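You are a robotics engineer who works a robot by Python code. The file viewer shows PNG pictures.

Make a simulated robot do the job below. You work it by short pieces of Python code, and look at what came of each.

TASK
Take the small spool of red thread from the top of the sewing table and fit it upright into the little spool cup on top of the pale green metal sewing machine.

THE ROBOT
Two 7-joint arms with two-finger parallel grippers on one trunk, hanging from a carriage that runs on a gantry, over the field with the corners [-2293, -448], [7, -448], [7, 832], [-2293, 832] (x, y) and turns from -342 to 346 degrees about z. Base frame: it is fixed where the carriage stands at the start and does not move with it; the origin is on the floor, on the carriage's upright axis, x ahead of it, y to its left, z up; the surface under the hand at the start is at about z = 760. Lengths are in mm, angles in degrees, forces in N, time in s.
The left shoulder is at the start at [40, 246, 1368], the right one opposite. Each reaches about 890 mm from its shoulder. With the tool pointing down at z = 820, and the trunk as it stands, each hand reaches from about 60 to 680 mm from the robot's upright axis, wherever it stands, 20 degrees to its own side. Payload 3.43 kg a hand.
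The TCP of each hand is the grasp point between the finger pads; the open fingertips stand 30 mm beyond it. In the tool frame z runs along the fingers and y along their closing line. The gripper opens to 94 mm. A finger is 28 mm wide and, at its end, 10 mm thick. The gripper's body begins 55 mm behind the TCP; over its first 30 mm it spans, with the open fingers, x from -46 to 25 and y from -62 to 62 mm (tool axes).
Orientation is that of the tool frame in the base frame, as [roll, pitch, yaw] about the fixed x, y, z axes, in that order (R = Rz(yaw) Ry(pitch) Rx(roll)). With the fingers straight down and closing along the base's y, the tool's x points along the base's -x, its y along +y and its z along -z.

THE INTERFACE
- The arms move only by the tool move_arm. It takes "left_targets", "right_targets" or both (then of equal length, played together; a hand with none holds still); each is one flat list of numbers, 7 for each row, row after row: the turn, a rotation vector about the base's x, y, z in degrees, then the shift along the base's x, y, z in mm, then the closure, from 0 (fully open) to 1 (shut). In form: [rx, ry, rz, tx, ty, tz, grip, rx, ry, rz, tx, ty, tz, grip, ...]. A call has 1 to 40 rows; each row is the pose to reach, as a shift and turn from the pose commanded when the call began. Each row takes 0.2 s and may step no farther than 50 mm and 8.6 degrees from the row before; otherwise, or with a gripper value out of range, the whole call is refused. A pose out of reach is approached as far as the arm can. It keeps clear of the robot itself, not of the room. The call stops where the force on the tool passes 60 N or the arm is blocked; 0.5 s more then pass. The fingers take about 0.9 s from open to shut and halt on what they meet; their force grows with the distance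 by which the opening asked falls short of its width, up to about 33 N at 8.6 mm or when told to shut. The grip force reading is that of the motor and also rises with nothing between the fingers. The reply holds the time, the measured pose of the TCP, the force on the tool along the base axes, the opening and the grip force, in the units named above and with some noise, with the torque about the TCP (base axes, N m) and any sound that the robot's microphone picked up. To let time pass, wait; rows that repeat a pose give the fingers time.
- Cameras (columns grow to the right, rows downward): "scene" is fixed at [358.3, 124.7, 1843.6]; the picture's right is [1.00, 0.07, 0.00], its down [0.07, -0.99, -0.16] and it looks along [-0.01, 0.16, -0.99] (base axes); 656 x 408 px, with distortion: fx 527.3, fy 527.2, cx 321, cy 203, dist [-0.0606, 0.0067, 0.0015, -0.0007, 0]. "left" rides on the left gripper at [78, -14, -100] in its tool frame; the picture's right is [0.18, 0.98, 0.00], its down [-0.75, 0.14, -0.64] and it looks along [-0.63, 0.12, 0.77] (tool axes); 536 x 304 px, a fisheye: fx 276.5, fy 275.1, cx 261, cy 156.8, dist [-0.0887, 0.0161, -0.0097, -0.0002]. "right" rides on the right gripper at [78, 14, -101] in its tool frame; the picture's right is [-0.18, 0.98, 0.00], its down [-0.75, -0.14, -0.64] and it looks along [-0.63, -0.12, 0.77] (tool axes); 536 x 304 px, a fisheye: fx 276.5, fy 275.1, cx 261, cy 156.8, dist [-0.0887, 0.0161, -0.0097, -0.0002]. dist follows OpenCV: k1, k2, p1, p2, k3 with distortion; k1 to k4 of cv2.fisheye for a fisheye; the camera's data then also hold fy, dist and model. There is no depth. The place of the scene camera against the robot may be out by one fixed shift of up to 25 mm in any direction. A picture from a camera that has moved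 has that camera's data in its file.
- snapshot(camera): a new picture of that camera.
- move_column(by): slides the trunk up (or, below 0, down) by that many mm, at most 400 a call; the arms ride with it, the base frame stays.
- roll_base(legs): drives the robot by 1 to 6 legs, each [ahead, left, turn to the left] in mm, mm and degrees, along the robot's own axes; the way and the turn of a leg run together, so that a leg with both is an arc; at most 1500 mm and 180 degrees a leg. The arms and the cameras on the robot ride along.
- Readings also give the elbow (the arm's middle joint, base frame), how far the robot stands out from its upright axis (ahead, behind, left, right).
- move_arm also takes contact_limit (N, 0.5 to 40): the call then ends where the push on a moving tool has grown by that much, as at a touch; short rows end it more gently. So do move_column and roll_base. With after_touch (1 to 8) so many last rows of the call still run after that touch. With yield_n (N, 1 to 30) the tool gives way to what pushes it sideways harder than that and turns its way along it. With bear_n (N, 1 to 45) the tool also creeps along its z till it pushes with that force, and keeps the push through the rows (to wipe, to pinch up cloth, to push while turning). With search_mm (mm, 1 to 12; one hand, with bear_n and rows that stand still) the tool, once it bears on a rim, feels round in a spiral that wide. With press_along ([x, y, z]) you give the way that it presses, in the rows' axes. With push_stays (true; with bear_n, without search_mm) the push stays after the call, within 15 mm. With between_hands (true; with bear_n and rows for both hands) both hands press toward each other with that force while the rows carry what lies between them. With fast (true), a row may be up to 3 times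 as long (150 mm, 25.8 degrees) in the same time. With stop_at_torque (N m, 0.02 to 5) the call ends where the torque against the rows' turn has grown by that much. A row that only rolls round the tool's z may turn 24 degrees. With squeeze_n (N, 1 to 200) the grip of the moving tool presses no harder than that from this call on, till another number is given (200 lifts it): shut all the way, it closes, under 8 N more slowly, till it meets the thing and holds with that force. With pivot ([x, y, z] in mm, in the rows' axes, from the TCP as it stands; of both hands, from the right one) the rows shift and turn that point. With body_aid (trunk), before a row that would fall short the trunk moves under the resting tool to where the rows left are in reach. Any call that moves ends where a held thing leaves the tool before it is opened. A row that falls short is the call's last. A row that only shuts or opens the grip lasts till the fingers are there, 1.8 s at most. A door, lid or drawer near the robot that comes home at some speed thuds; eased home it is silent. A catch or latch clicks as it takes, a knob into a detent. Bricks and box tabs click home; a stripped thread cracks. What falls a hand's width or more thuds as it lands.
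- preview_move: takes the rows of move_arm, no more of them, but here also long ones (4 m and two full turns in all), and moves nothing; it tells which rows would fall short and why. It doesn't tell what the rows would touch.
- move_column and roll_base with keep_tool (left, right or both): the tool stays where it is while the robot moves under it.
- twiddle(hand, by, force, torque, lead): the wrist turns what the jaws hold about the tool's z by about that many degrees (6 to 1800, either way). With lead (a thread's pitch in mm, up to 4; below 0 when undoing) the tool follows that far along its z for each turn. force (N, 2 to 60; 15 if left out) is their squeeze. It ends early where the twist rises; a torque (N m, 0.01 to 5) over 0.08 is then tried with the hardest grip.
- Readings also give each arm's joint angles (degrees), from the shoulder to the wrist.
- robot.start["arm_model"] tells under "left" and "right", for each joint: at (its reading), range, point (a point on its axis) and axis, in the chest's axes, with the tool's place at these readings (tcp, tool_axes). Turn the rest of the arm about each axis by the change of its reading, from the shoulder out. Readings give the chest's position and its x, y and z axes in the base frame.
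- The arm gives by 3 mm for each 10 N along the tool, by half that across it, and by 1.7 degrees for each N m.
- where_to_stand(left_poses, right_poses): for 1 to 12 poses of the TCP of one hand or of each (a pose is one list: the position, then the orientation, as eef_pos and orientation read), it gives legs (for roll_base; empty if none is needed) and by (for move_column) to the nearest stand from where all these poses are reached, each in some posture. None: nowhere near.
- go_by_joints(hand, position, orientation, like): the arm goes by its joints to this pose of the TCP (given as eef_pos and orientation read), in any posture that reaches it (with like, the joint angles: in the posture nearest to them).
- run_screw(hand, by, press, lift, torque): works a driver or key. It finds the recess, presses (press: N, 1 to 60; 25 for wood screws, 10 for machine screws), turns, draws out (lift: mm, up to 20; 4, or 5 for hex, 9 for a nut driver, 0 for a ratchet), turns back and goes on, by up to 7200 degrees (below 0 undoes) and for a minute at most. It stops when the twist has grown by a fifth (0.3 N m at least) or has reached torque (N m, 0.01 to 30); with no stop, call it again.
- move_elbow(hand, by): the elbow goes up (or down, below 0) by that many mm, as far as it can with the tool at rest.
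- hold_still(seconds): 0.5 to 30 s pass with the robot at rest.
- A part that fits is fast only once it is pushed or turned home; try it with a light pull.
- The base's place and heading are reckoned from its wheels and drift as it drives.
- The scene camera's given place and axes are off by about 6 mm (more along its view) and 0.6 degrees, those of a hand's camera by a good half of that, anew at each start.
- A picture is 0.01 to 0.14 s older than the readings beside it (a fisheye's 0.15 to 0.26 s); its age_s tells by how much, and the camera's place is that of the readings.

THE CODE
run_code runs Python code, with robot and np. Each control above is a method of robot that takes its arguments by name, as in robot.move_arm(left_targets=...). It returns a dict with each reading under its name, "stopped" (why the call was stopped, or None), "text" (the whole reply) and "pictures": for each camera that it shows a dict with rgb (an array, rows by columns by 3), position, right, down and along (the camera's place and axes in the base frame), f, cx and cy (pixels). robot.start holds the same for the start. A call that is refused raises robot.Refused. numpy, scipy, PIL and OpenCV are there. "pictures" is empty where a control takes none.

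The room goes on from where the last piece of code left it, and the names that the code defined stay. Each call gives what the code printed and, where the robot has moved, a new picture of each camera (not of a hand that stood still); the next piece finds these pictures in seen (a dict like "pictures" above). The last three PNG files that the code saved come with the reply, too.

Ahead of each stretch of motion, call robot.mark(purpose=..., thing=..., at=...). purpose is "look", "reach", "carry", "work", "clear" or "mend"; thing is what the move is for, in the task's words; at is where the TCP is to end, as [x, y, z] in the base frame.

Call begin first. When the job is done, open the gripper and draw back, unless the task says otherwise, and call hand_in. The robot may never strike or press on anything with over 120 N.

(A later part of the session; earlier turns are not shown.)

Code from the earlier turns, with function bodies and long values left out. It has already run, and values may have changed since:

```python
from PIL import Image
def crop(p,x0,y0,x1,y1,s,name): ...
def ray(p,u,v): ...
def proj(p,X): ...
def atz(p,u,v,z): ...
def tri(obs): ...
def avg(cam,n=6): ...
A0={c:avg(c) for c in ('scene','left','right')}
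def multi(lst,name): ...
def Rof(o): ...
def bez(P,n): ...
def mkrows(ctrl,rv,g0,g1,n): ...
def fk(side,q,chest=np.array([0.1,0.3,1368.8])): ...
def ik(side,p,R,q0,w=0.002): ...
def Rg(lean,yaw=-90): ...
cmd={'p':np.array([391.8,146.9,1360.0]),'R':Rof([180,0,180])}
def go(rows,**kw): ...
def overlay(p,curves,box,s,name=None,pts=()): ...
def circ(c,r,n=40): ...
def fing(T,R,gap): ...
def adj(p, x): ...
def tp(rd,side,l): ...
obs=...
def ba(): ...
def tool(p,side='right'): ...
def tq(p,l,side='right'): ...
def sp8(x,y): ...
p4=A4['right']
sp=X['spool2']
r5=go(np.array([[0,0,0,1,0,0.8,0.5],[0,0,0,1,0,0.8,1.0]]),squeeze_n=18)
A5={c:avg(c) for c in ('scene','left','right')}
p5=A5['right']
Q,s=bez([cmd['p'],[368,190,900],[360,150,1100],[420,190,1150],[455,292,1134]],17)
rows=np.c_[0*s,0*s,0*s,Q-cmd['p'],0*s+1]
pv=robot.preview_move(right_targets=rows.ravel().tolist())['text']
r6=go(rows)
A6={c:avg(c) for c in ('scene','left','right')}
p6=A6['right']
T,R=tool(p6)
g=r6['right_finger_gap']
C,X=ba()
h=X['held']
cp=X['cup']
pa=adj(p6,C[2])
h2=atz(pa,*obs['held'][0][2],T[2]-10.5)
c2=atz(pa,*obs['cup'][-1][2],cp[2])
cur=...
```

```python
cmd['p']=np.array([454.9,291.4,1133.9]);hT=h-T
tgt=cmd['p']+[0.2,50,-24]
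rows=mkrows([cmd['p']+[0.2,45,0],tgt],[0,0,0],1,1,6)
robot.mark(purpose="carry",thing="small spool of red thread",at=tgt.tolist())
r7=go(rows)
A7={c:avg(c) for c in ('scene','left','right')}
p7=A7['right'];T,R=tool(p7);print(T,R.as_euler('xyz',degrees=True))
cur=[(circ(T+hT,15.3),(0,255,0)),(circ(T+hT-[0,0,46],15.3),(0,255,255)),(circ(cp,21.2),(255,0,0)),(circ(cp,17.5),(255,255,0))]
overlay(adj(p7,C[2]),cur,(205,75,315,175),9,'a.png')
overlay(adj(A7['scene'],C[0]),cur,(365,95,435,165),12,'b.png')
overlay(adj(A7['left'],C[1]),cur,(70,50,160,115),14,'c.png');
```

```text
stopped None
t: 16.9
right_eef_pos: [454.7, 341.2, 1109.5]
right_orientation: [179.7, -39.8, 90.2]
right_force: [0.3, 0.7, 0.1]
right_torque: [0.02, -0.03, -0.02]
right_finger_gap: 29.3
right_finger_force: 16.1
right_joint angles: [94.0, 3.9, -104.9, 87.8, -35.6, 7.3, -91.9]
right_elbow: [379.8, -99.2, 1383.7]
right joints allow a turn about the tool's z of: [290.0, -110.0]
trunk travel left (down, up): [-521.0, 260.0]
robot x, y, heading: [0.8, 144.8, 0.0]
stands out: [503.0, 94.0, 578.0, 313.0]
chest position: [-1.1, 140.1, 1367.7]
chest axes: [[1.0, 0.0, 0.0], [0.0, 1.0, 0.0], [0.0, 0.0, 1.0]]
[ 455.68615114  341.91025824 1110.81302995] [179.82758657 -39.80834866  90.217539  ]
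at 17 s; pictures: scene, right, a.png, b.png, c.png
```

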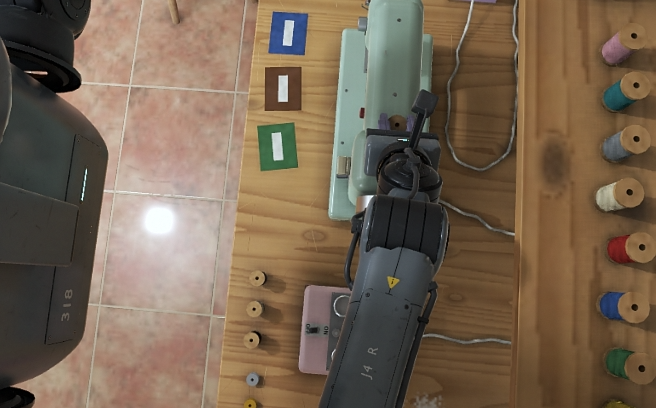

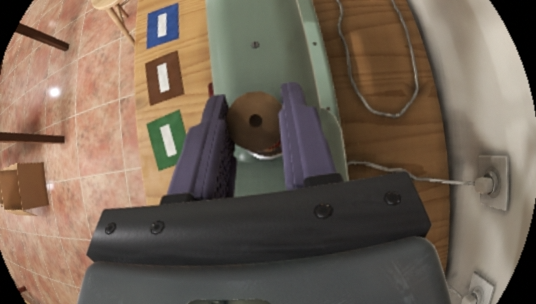

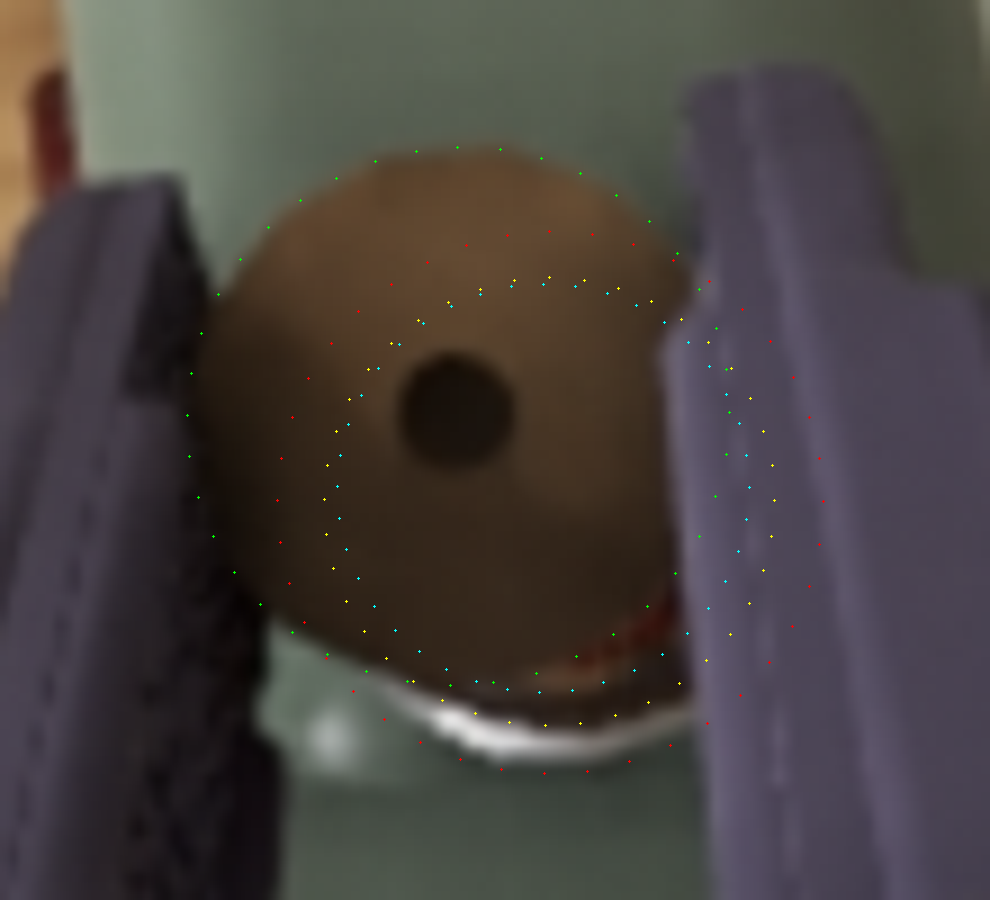

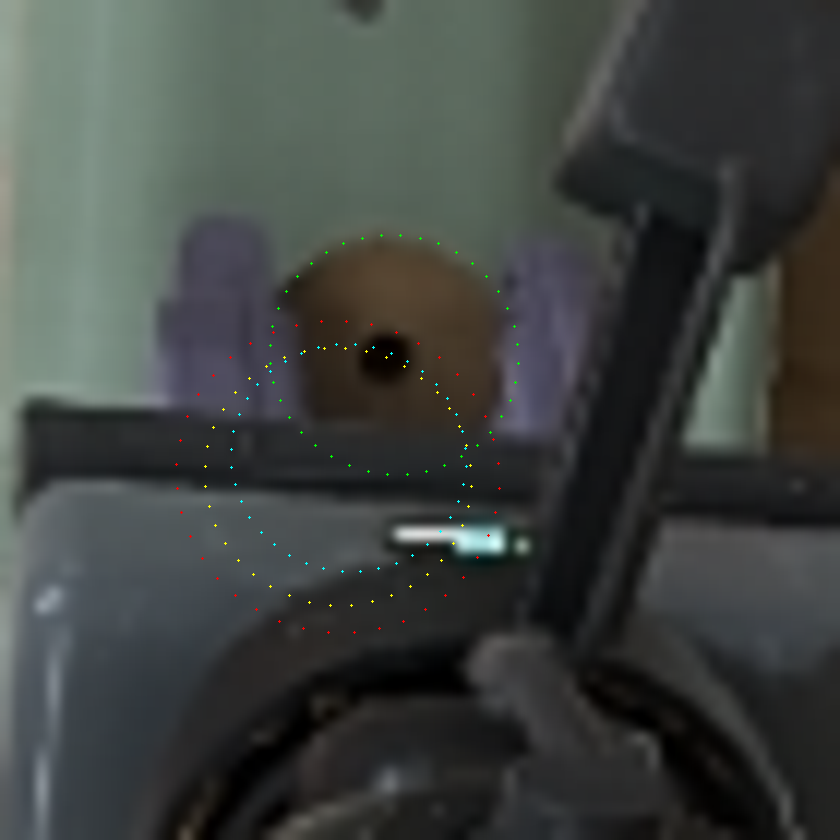

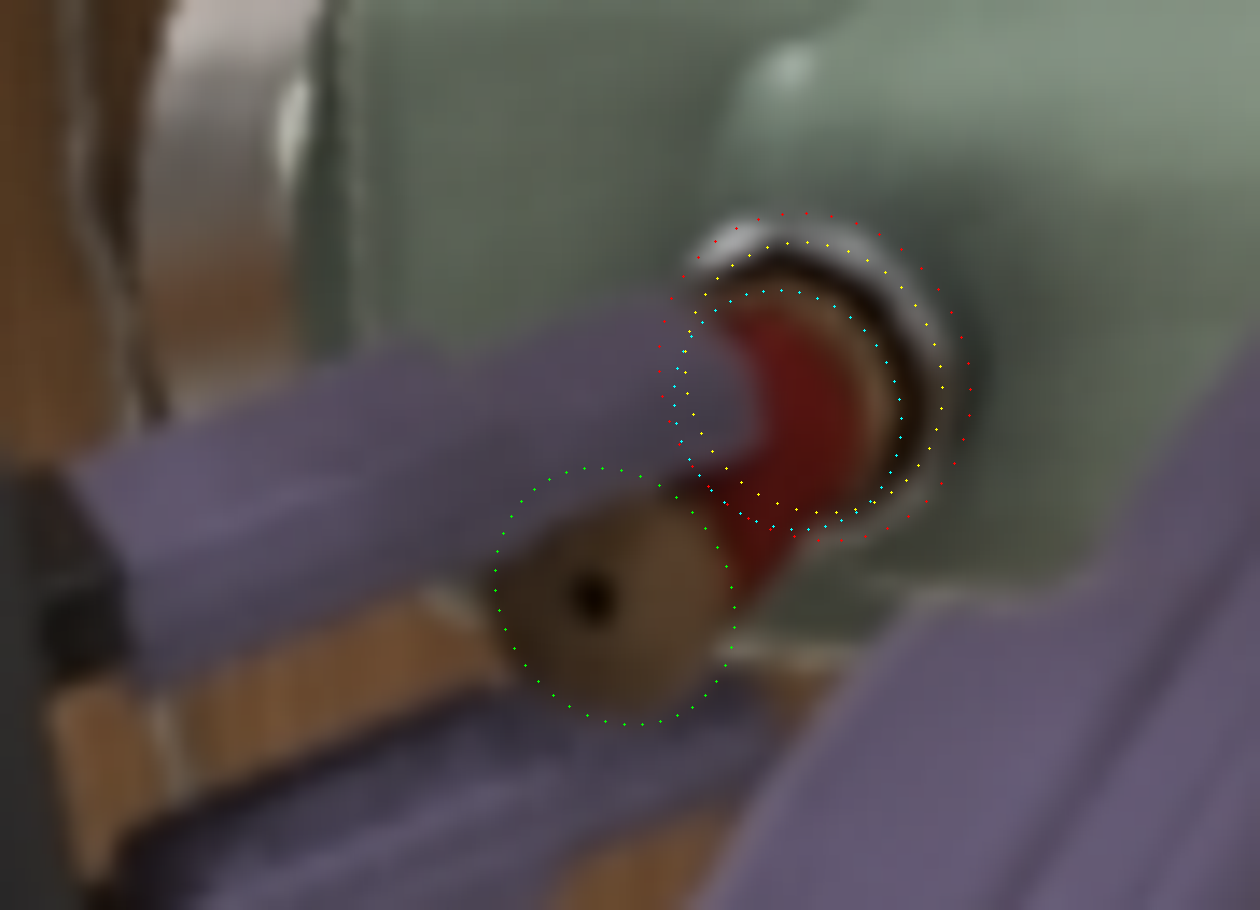

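```python
dz=[-4,-8,-11,-13.5,-15.5,-17.5,-19.5,-21.5,-23.5,-25.5]
rows=np.array([[0,0,0,0,0,z,1] for z in dz],float)
robot.mark(purpose="carry",thing="small spool of red thread",at=[455.1,341.4,1092])
r8=go(rows,contact_limit=2.5)
A8={c:avg(c) for c in ('scene','left','right')}
p8=A8['right'];T,R=tool(p8);print(T,R.as_euler('xyz',degrees=True))
cur=[(circ(T+hT,15.3),(0,255,0)),(circ(T+hT-[0,0,46],15.3),(0,255,255)),(circ(cp,21.2),(255,0,0))]
overlay(adj(p8,C[2]),cur,(205,75,315,175),9,'a.png')
overlay(adj(A8['left'],C[1]),cur,(70,50,160,115),14,'c.png');
```

```text
stopped stopped in row 5 (right hand): the force on the tool changed by as much as was asked; the commanded pose now lies on the row's line, as far along as the tool got
t: 18.4
right_eef_pos: [456.6, 342.1, 1100.5]
right_orientation: [179.8, -39.8, 90.2]
right_force: [0.2, 0.6, 0.2]
right_torque: [0.0, 0.01, 0.04]
right_finger_gap: 29.3
right_finger_force: 15.5
right_joint angles: [92.9, 3.7, -105.6, 87.1, -34.9, 7.0, -92.8]
right_elbow: [380.1, -97.1, 1376.4]
right joints allow a turn about the tool's z of: [300.0, -110.0]
trunk travel left (down, up): [-521.0, 260.0]
robot x, y, heading: [0.8, 144.8, 0.0]
stands out: [504.0, 94.0, 578.0, 313.0]
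chest position: [-1.1, 140.2, 1367.7]
chest axes: [[1.0, 0.0001, 0.0], [-0.0001, 1.0, 0.0], [0.0, 0.0, 1.0]]
stopped in row 5 (right hand): the force on the tool changed by as much as was asked; the commanded pose now lies on the row's line, as far along as the tool got
[ 456.03327006  341.68906044 1098.95444671] [-179.96262492  -39.83577459   90.00749888]
at 18 s; pictures: scene, right, a.png, c.png
```

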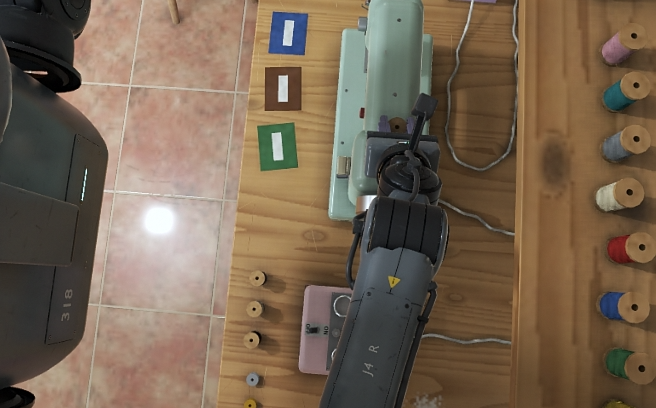

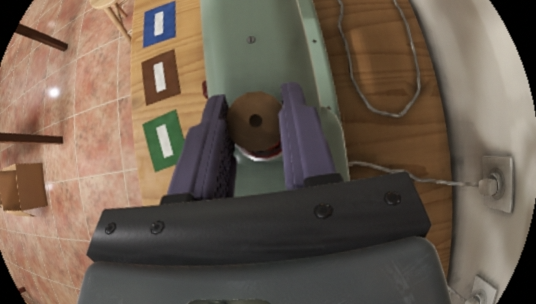

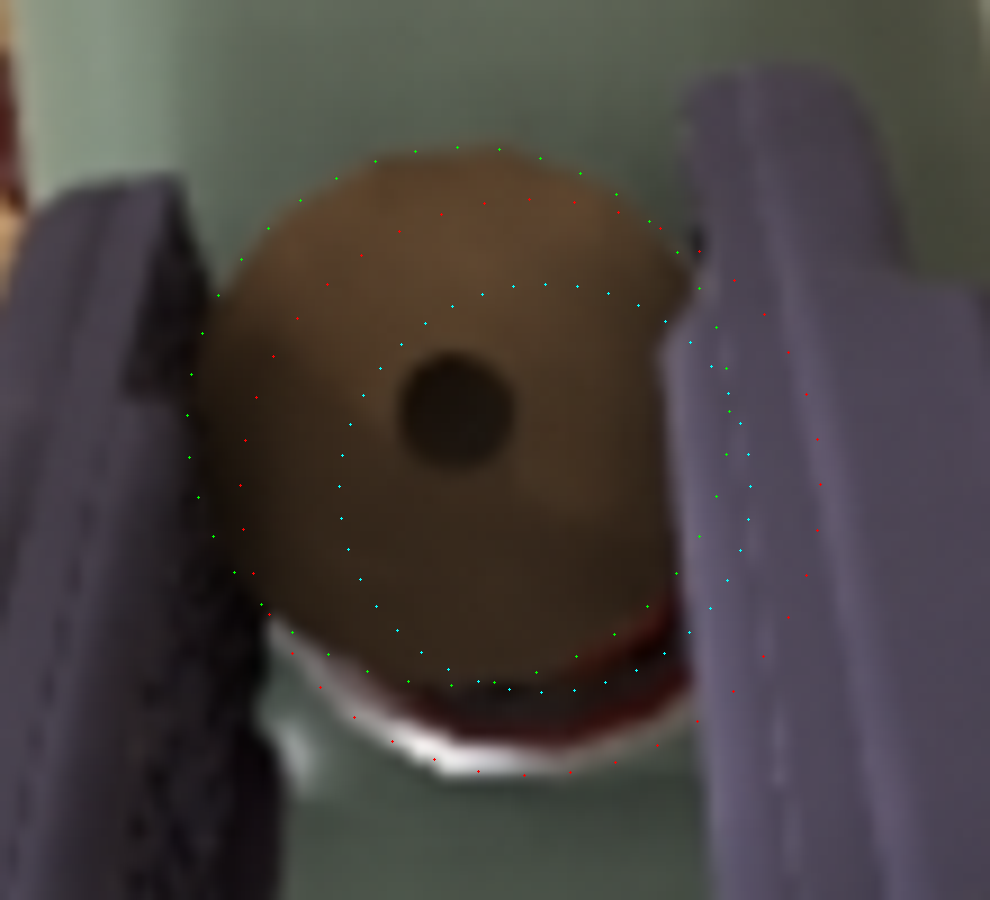

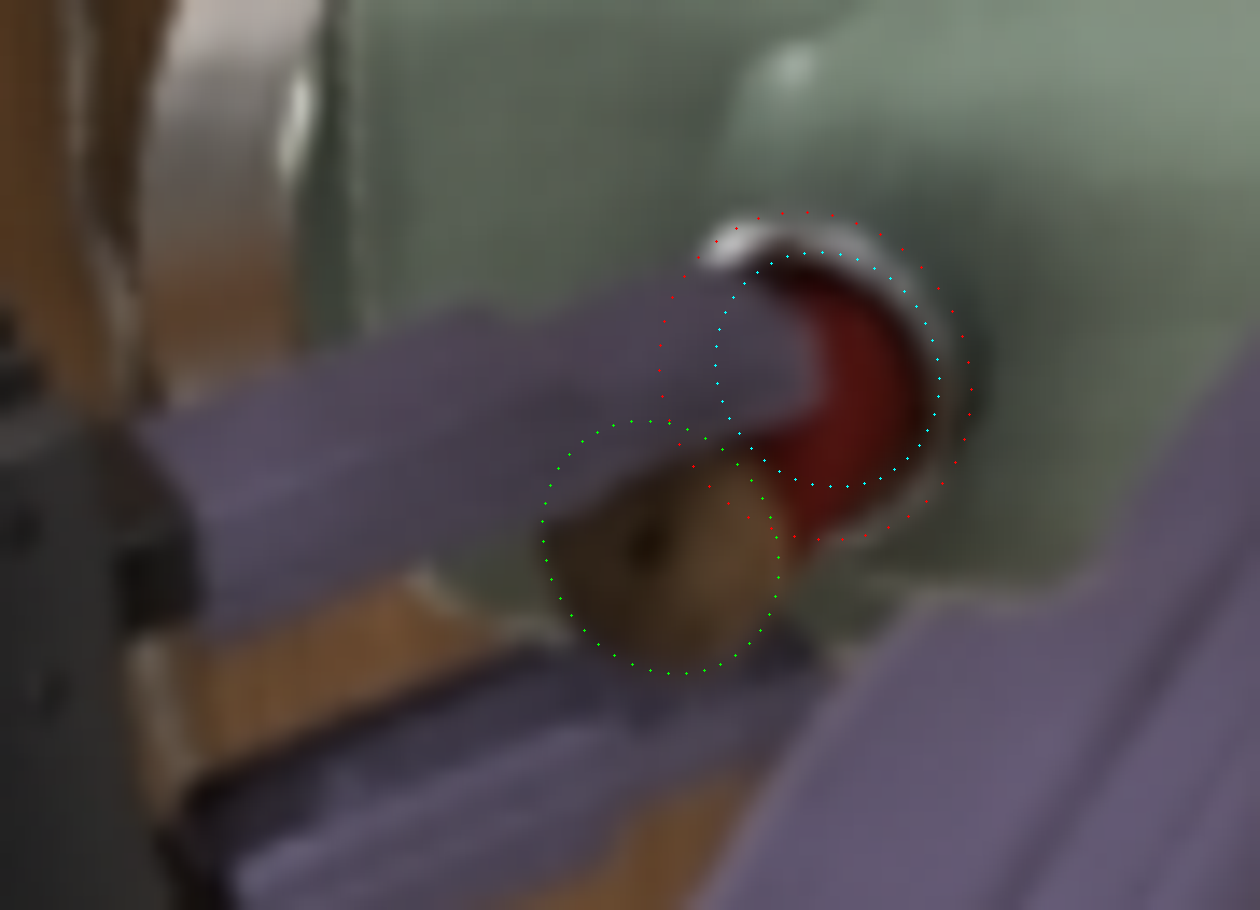

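```python
rows=np.array([[0,0,0,-0.3,0,z,1] for z in np.arange(-0.8,-8.1,-0.8)],float)
robot.mark(purpose="work",thing="small spool of red thread in the spool cup",at=[455.4,341.6,1096])
r9=go(rows,contact_limit=5)
A9={c:avg(c) for c in ('scene','left','right')}
p9=A9['right'];T,R=tool(p9);print(T,R.as_euler('xyz',degrees=True))
cur=[(circ(T+hT,15.3),(0,255,0)),(circ(cp,21.2),(255,0,0))]
overlay(adj(p9,C[2]),cur,(205,75,315,175),9,'a.png')
overlay(adj(A9['left'],C[1]),cur,(70,50,160,115),14,'c.png');
```

```text
stopped stopped in row 4 (right hand): the force on the tool changed by as much as was asked; the commanded pose now lies on the row's line, as far along as the tool got
t: 19.7
right_eef_pos: [455.2, 341.9, 1100.1]
right_orientation: [179.8, -39.8, 90.2]
right_force: [-2.1, 0.1, 1.0]
right_torque: [0.02, 0.01, 0.0]
right_finger_gap: 29.3
right_finger_force: 15.7
right_joint angles: [92.9, 3.7, -105.5, 87.2, -34.9, 6.9, -92.7]
right_elbow: [380.1, -97.1, 1376.4]
right joints allow a turn about the tool's z of: [300.0, -110.0]
trunk travel left (down, up): [-521.0, 260.0]
robot x, y, heading: [0.8, 144.8, 0.0]
stands out: [504.0, 94.0, 578.0, 313.0]
chest position: [-1.1, 140.2, 1367.6]
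chest axes: [[1.0, 0.0001, 0.0], [-0.0001, 1.0, 0.0], [0.0, 0.0, 1.0]]
stopped in row 4 (right hand): the force on the tool changed by as much as was asked; the commanded pose now lies on the row's line, as far along as the tool got
[ 456.58070169  341.17372362 1099.93007123] [179.94657858 -39.74991735  90.1643978 ]
at 20 s; pictures: scene, a.png, c.png
```

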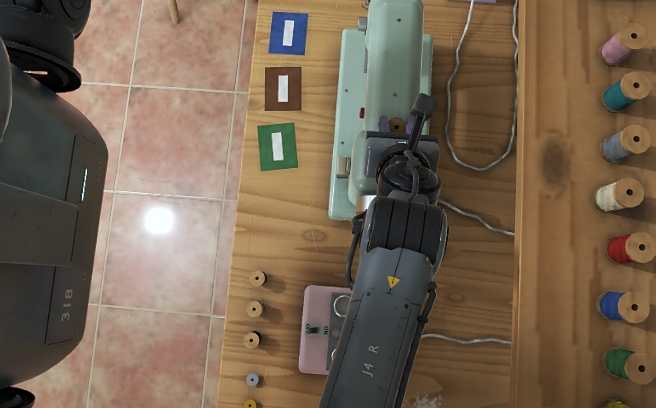

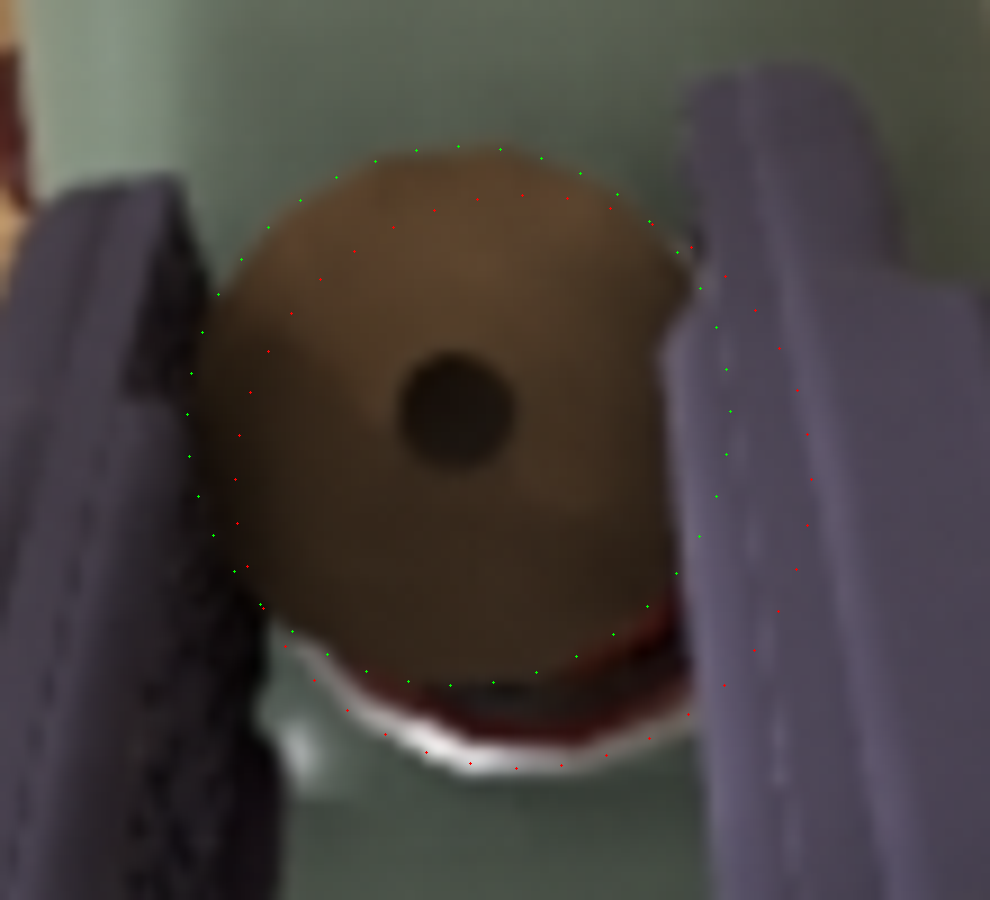

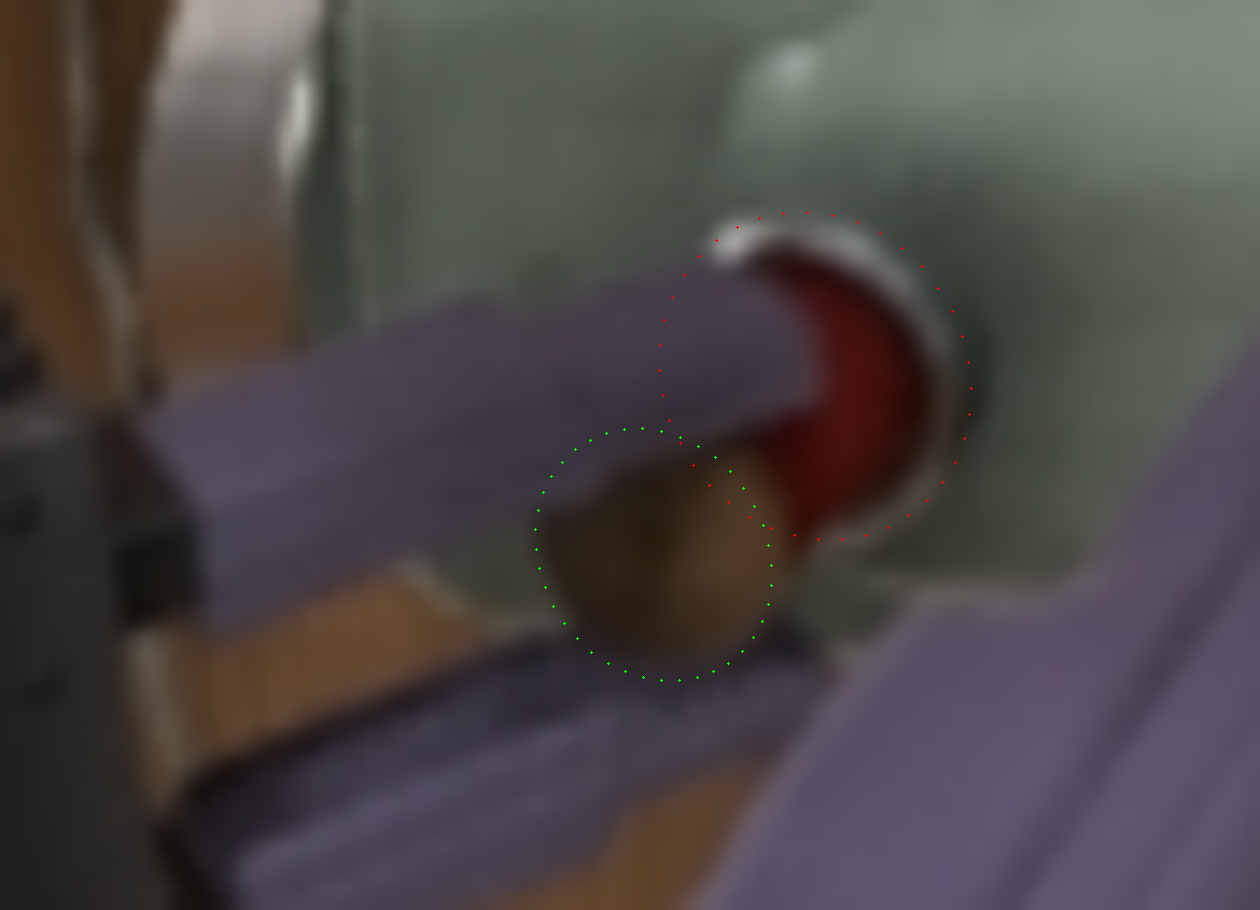

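```python
tgt=cmd['p']+[-10,-95,95]
rows=np.vstack([[0,0,0,0,0,0,0.4],mkrows([cmd['p']+[0,-35,55],tgt],[0,0,0],0.4,0.0,7)])
print(robot.preview_move(right_targets=rows.ravel().tolist())['text'])
robot.mark(purpose="clear",thing="small spool of red thread",at=tgt.tolist())
r10=go(rows)
A10={c:avg(c) for c in ('scene','left','right')}
multi([(A10['right'],225,15,305,105,9),(A10['scene'],370,105,420,160,14)],'a.png')
crop(A10['left'],85,50,160,115,14,'b.png')
Image.fromarray(np.hstack([A0['scene']['rgb'],A10['scene']['rgb']])).save('c.png')
```

```text
every row is in reach
stopped None
t: 22.2
right_eef_pos: [446.5, 245.2, 1194.2]
right_orientation: [-179.8, -40.0, 89.8]
right_force: [0.0, 0.0, -0.8]
right_torque: [0.0, -0.02, 0.02]
right_finger_gap: 91.8
right_finger_force: 0.1
right_joint angles: [102.2, 21.4, -99.7, 105.0, -41.4, 11.7, -88.7]
right_elbow: [360.8, -200.3, 1434.0]
right joints allow a turn about the tool's z of: [270.0, -110.0]
trunk travel left (down, up): [-521.0, 260.0]
robot x, y, heading: [0.8, 144.8, 0.0]
stands out: [507.0, 94.0, 578.0, 405.0]
chest position: [-1.1, 140.2, 1367.7]
chest axes: [[1.0, 0.0001, 0.0], [-0.0001, 1.0, 0.0], [0.0, 0.0, 1.0]]
at 22 s; pictures: scene, right, a.png, b.png, c.png
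```

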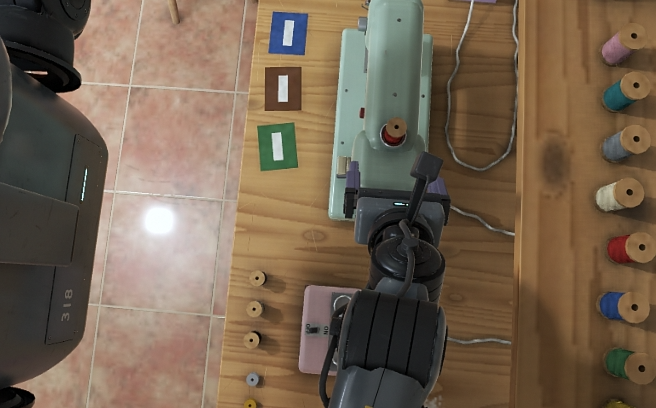

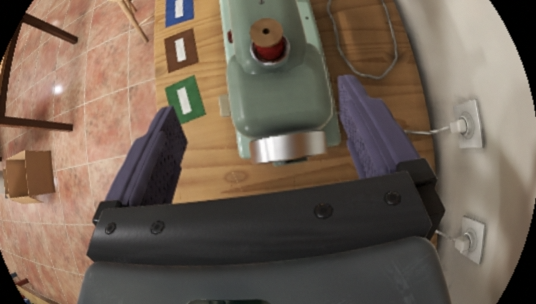

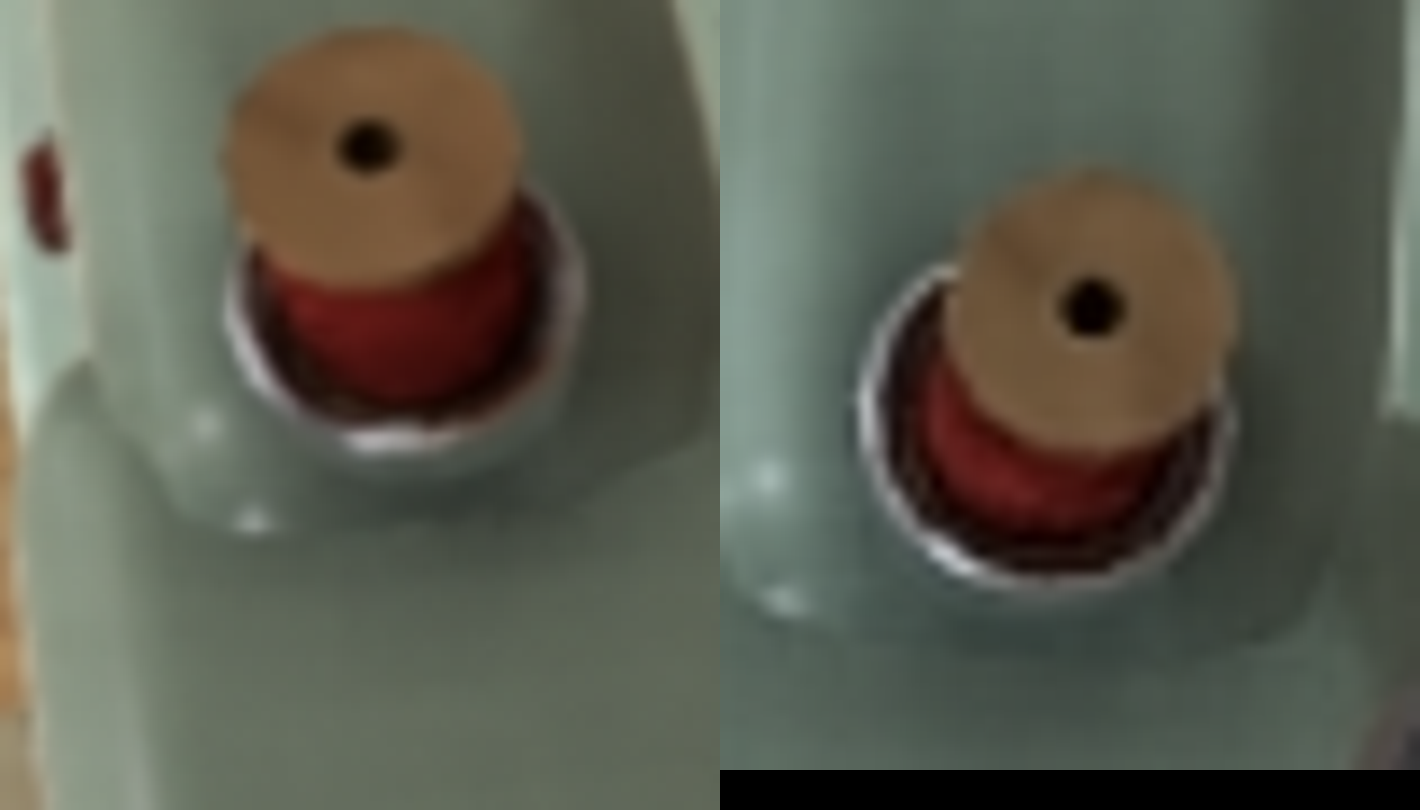

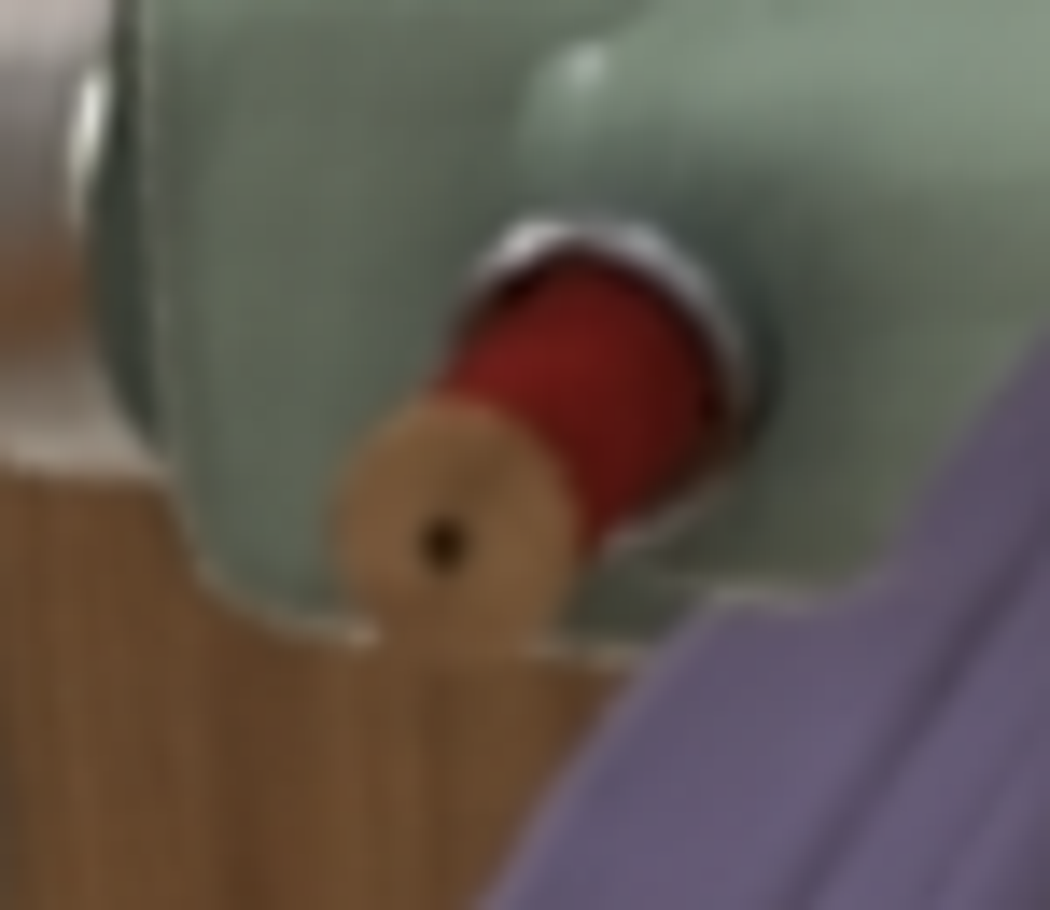

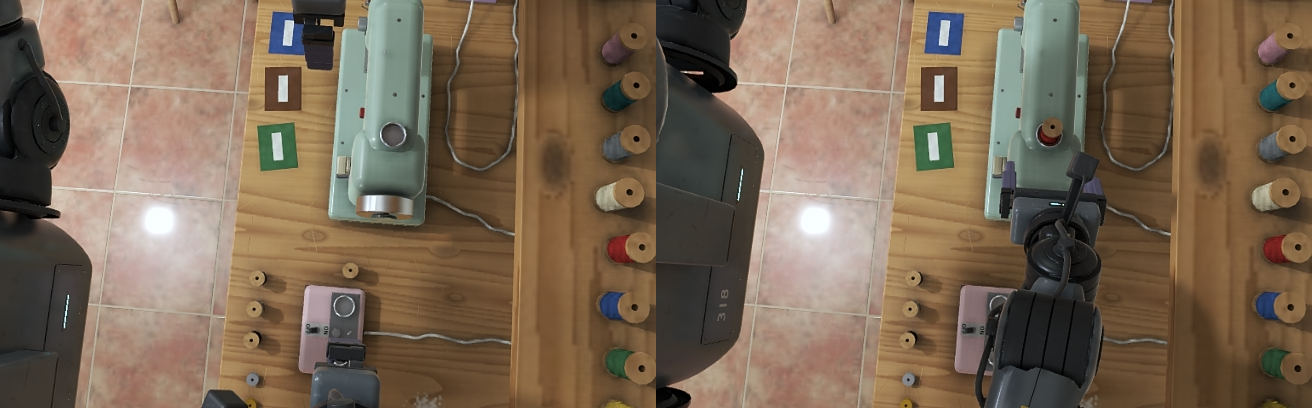

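```python
top,e=tri([(adj(A10['right'],C[2]),225+368/9-.5,15+146/9-.5),(adj(A10['scene'],C[0]),370+(1092-720)/14-.5,105+307/14-.5),(adj(A10['left'],C[1]),85+442/14-.5,50+545/14-.5)])
print(top,e,top-cp)
F={c:avg(c,3) for c in ('scene','right')}
multi([(F['right'],225,15,305,105,6),(F['scene'],370,105,420,160,10)],'a.png')
```

```text
[ 455.20247633  353.01321092 1091.67740255] [np.float64(0.25951280404918), np.float64(0.13049614783298108), np.float64(0.15984362597445098)] [-2.24901666e-02 -1.52734761e-01  4.33297346e+01]
at 22 s; pictures: a.png
```

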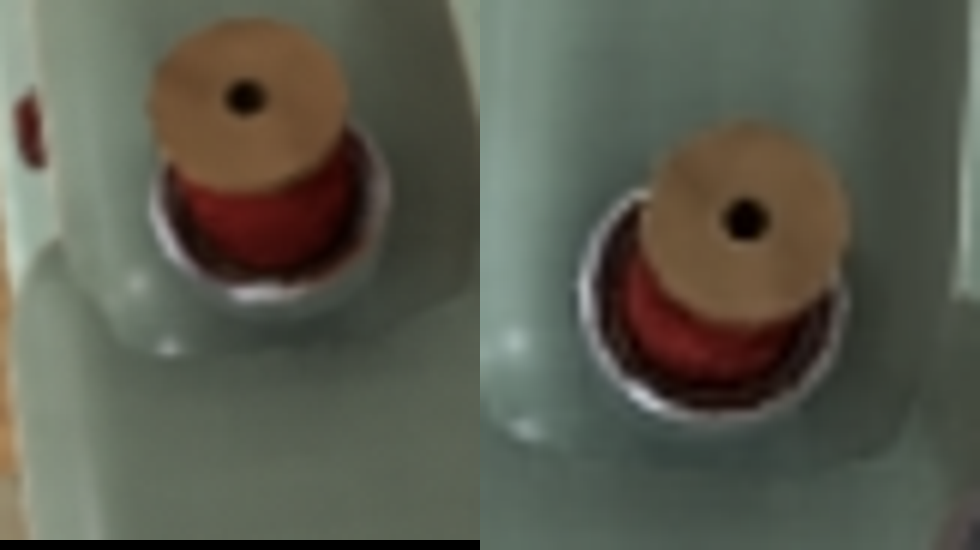

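Request:
hand_in()

```text
Handed in.
```

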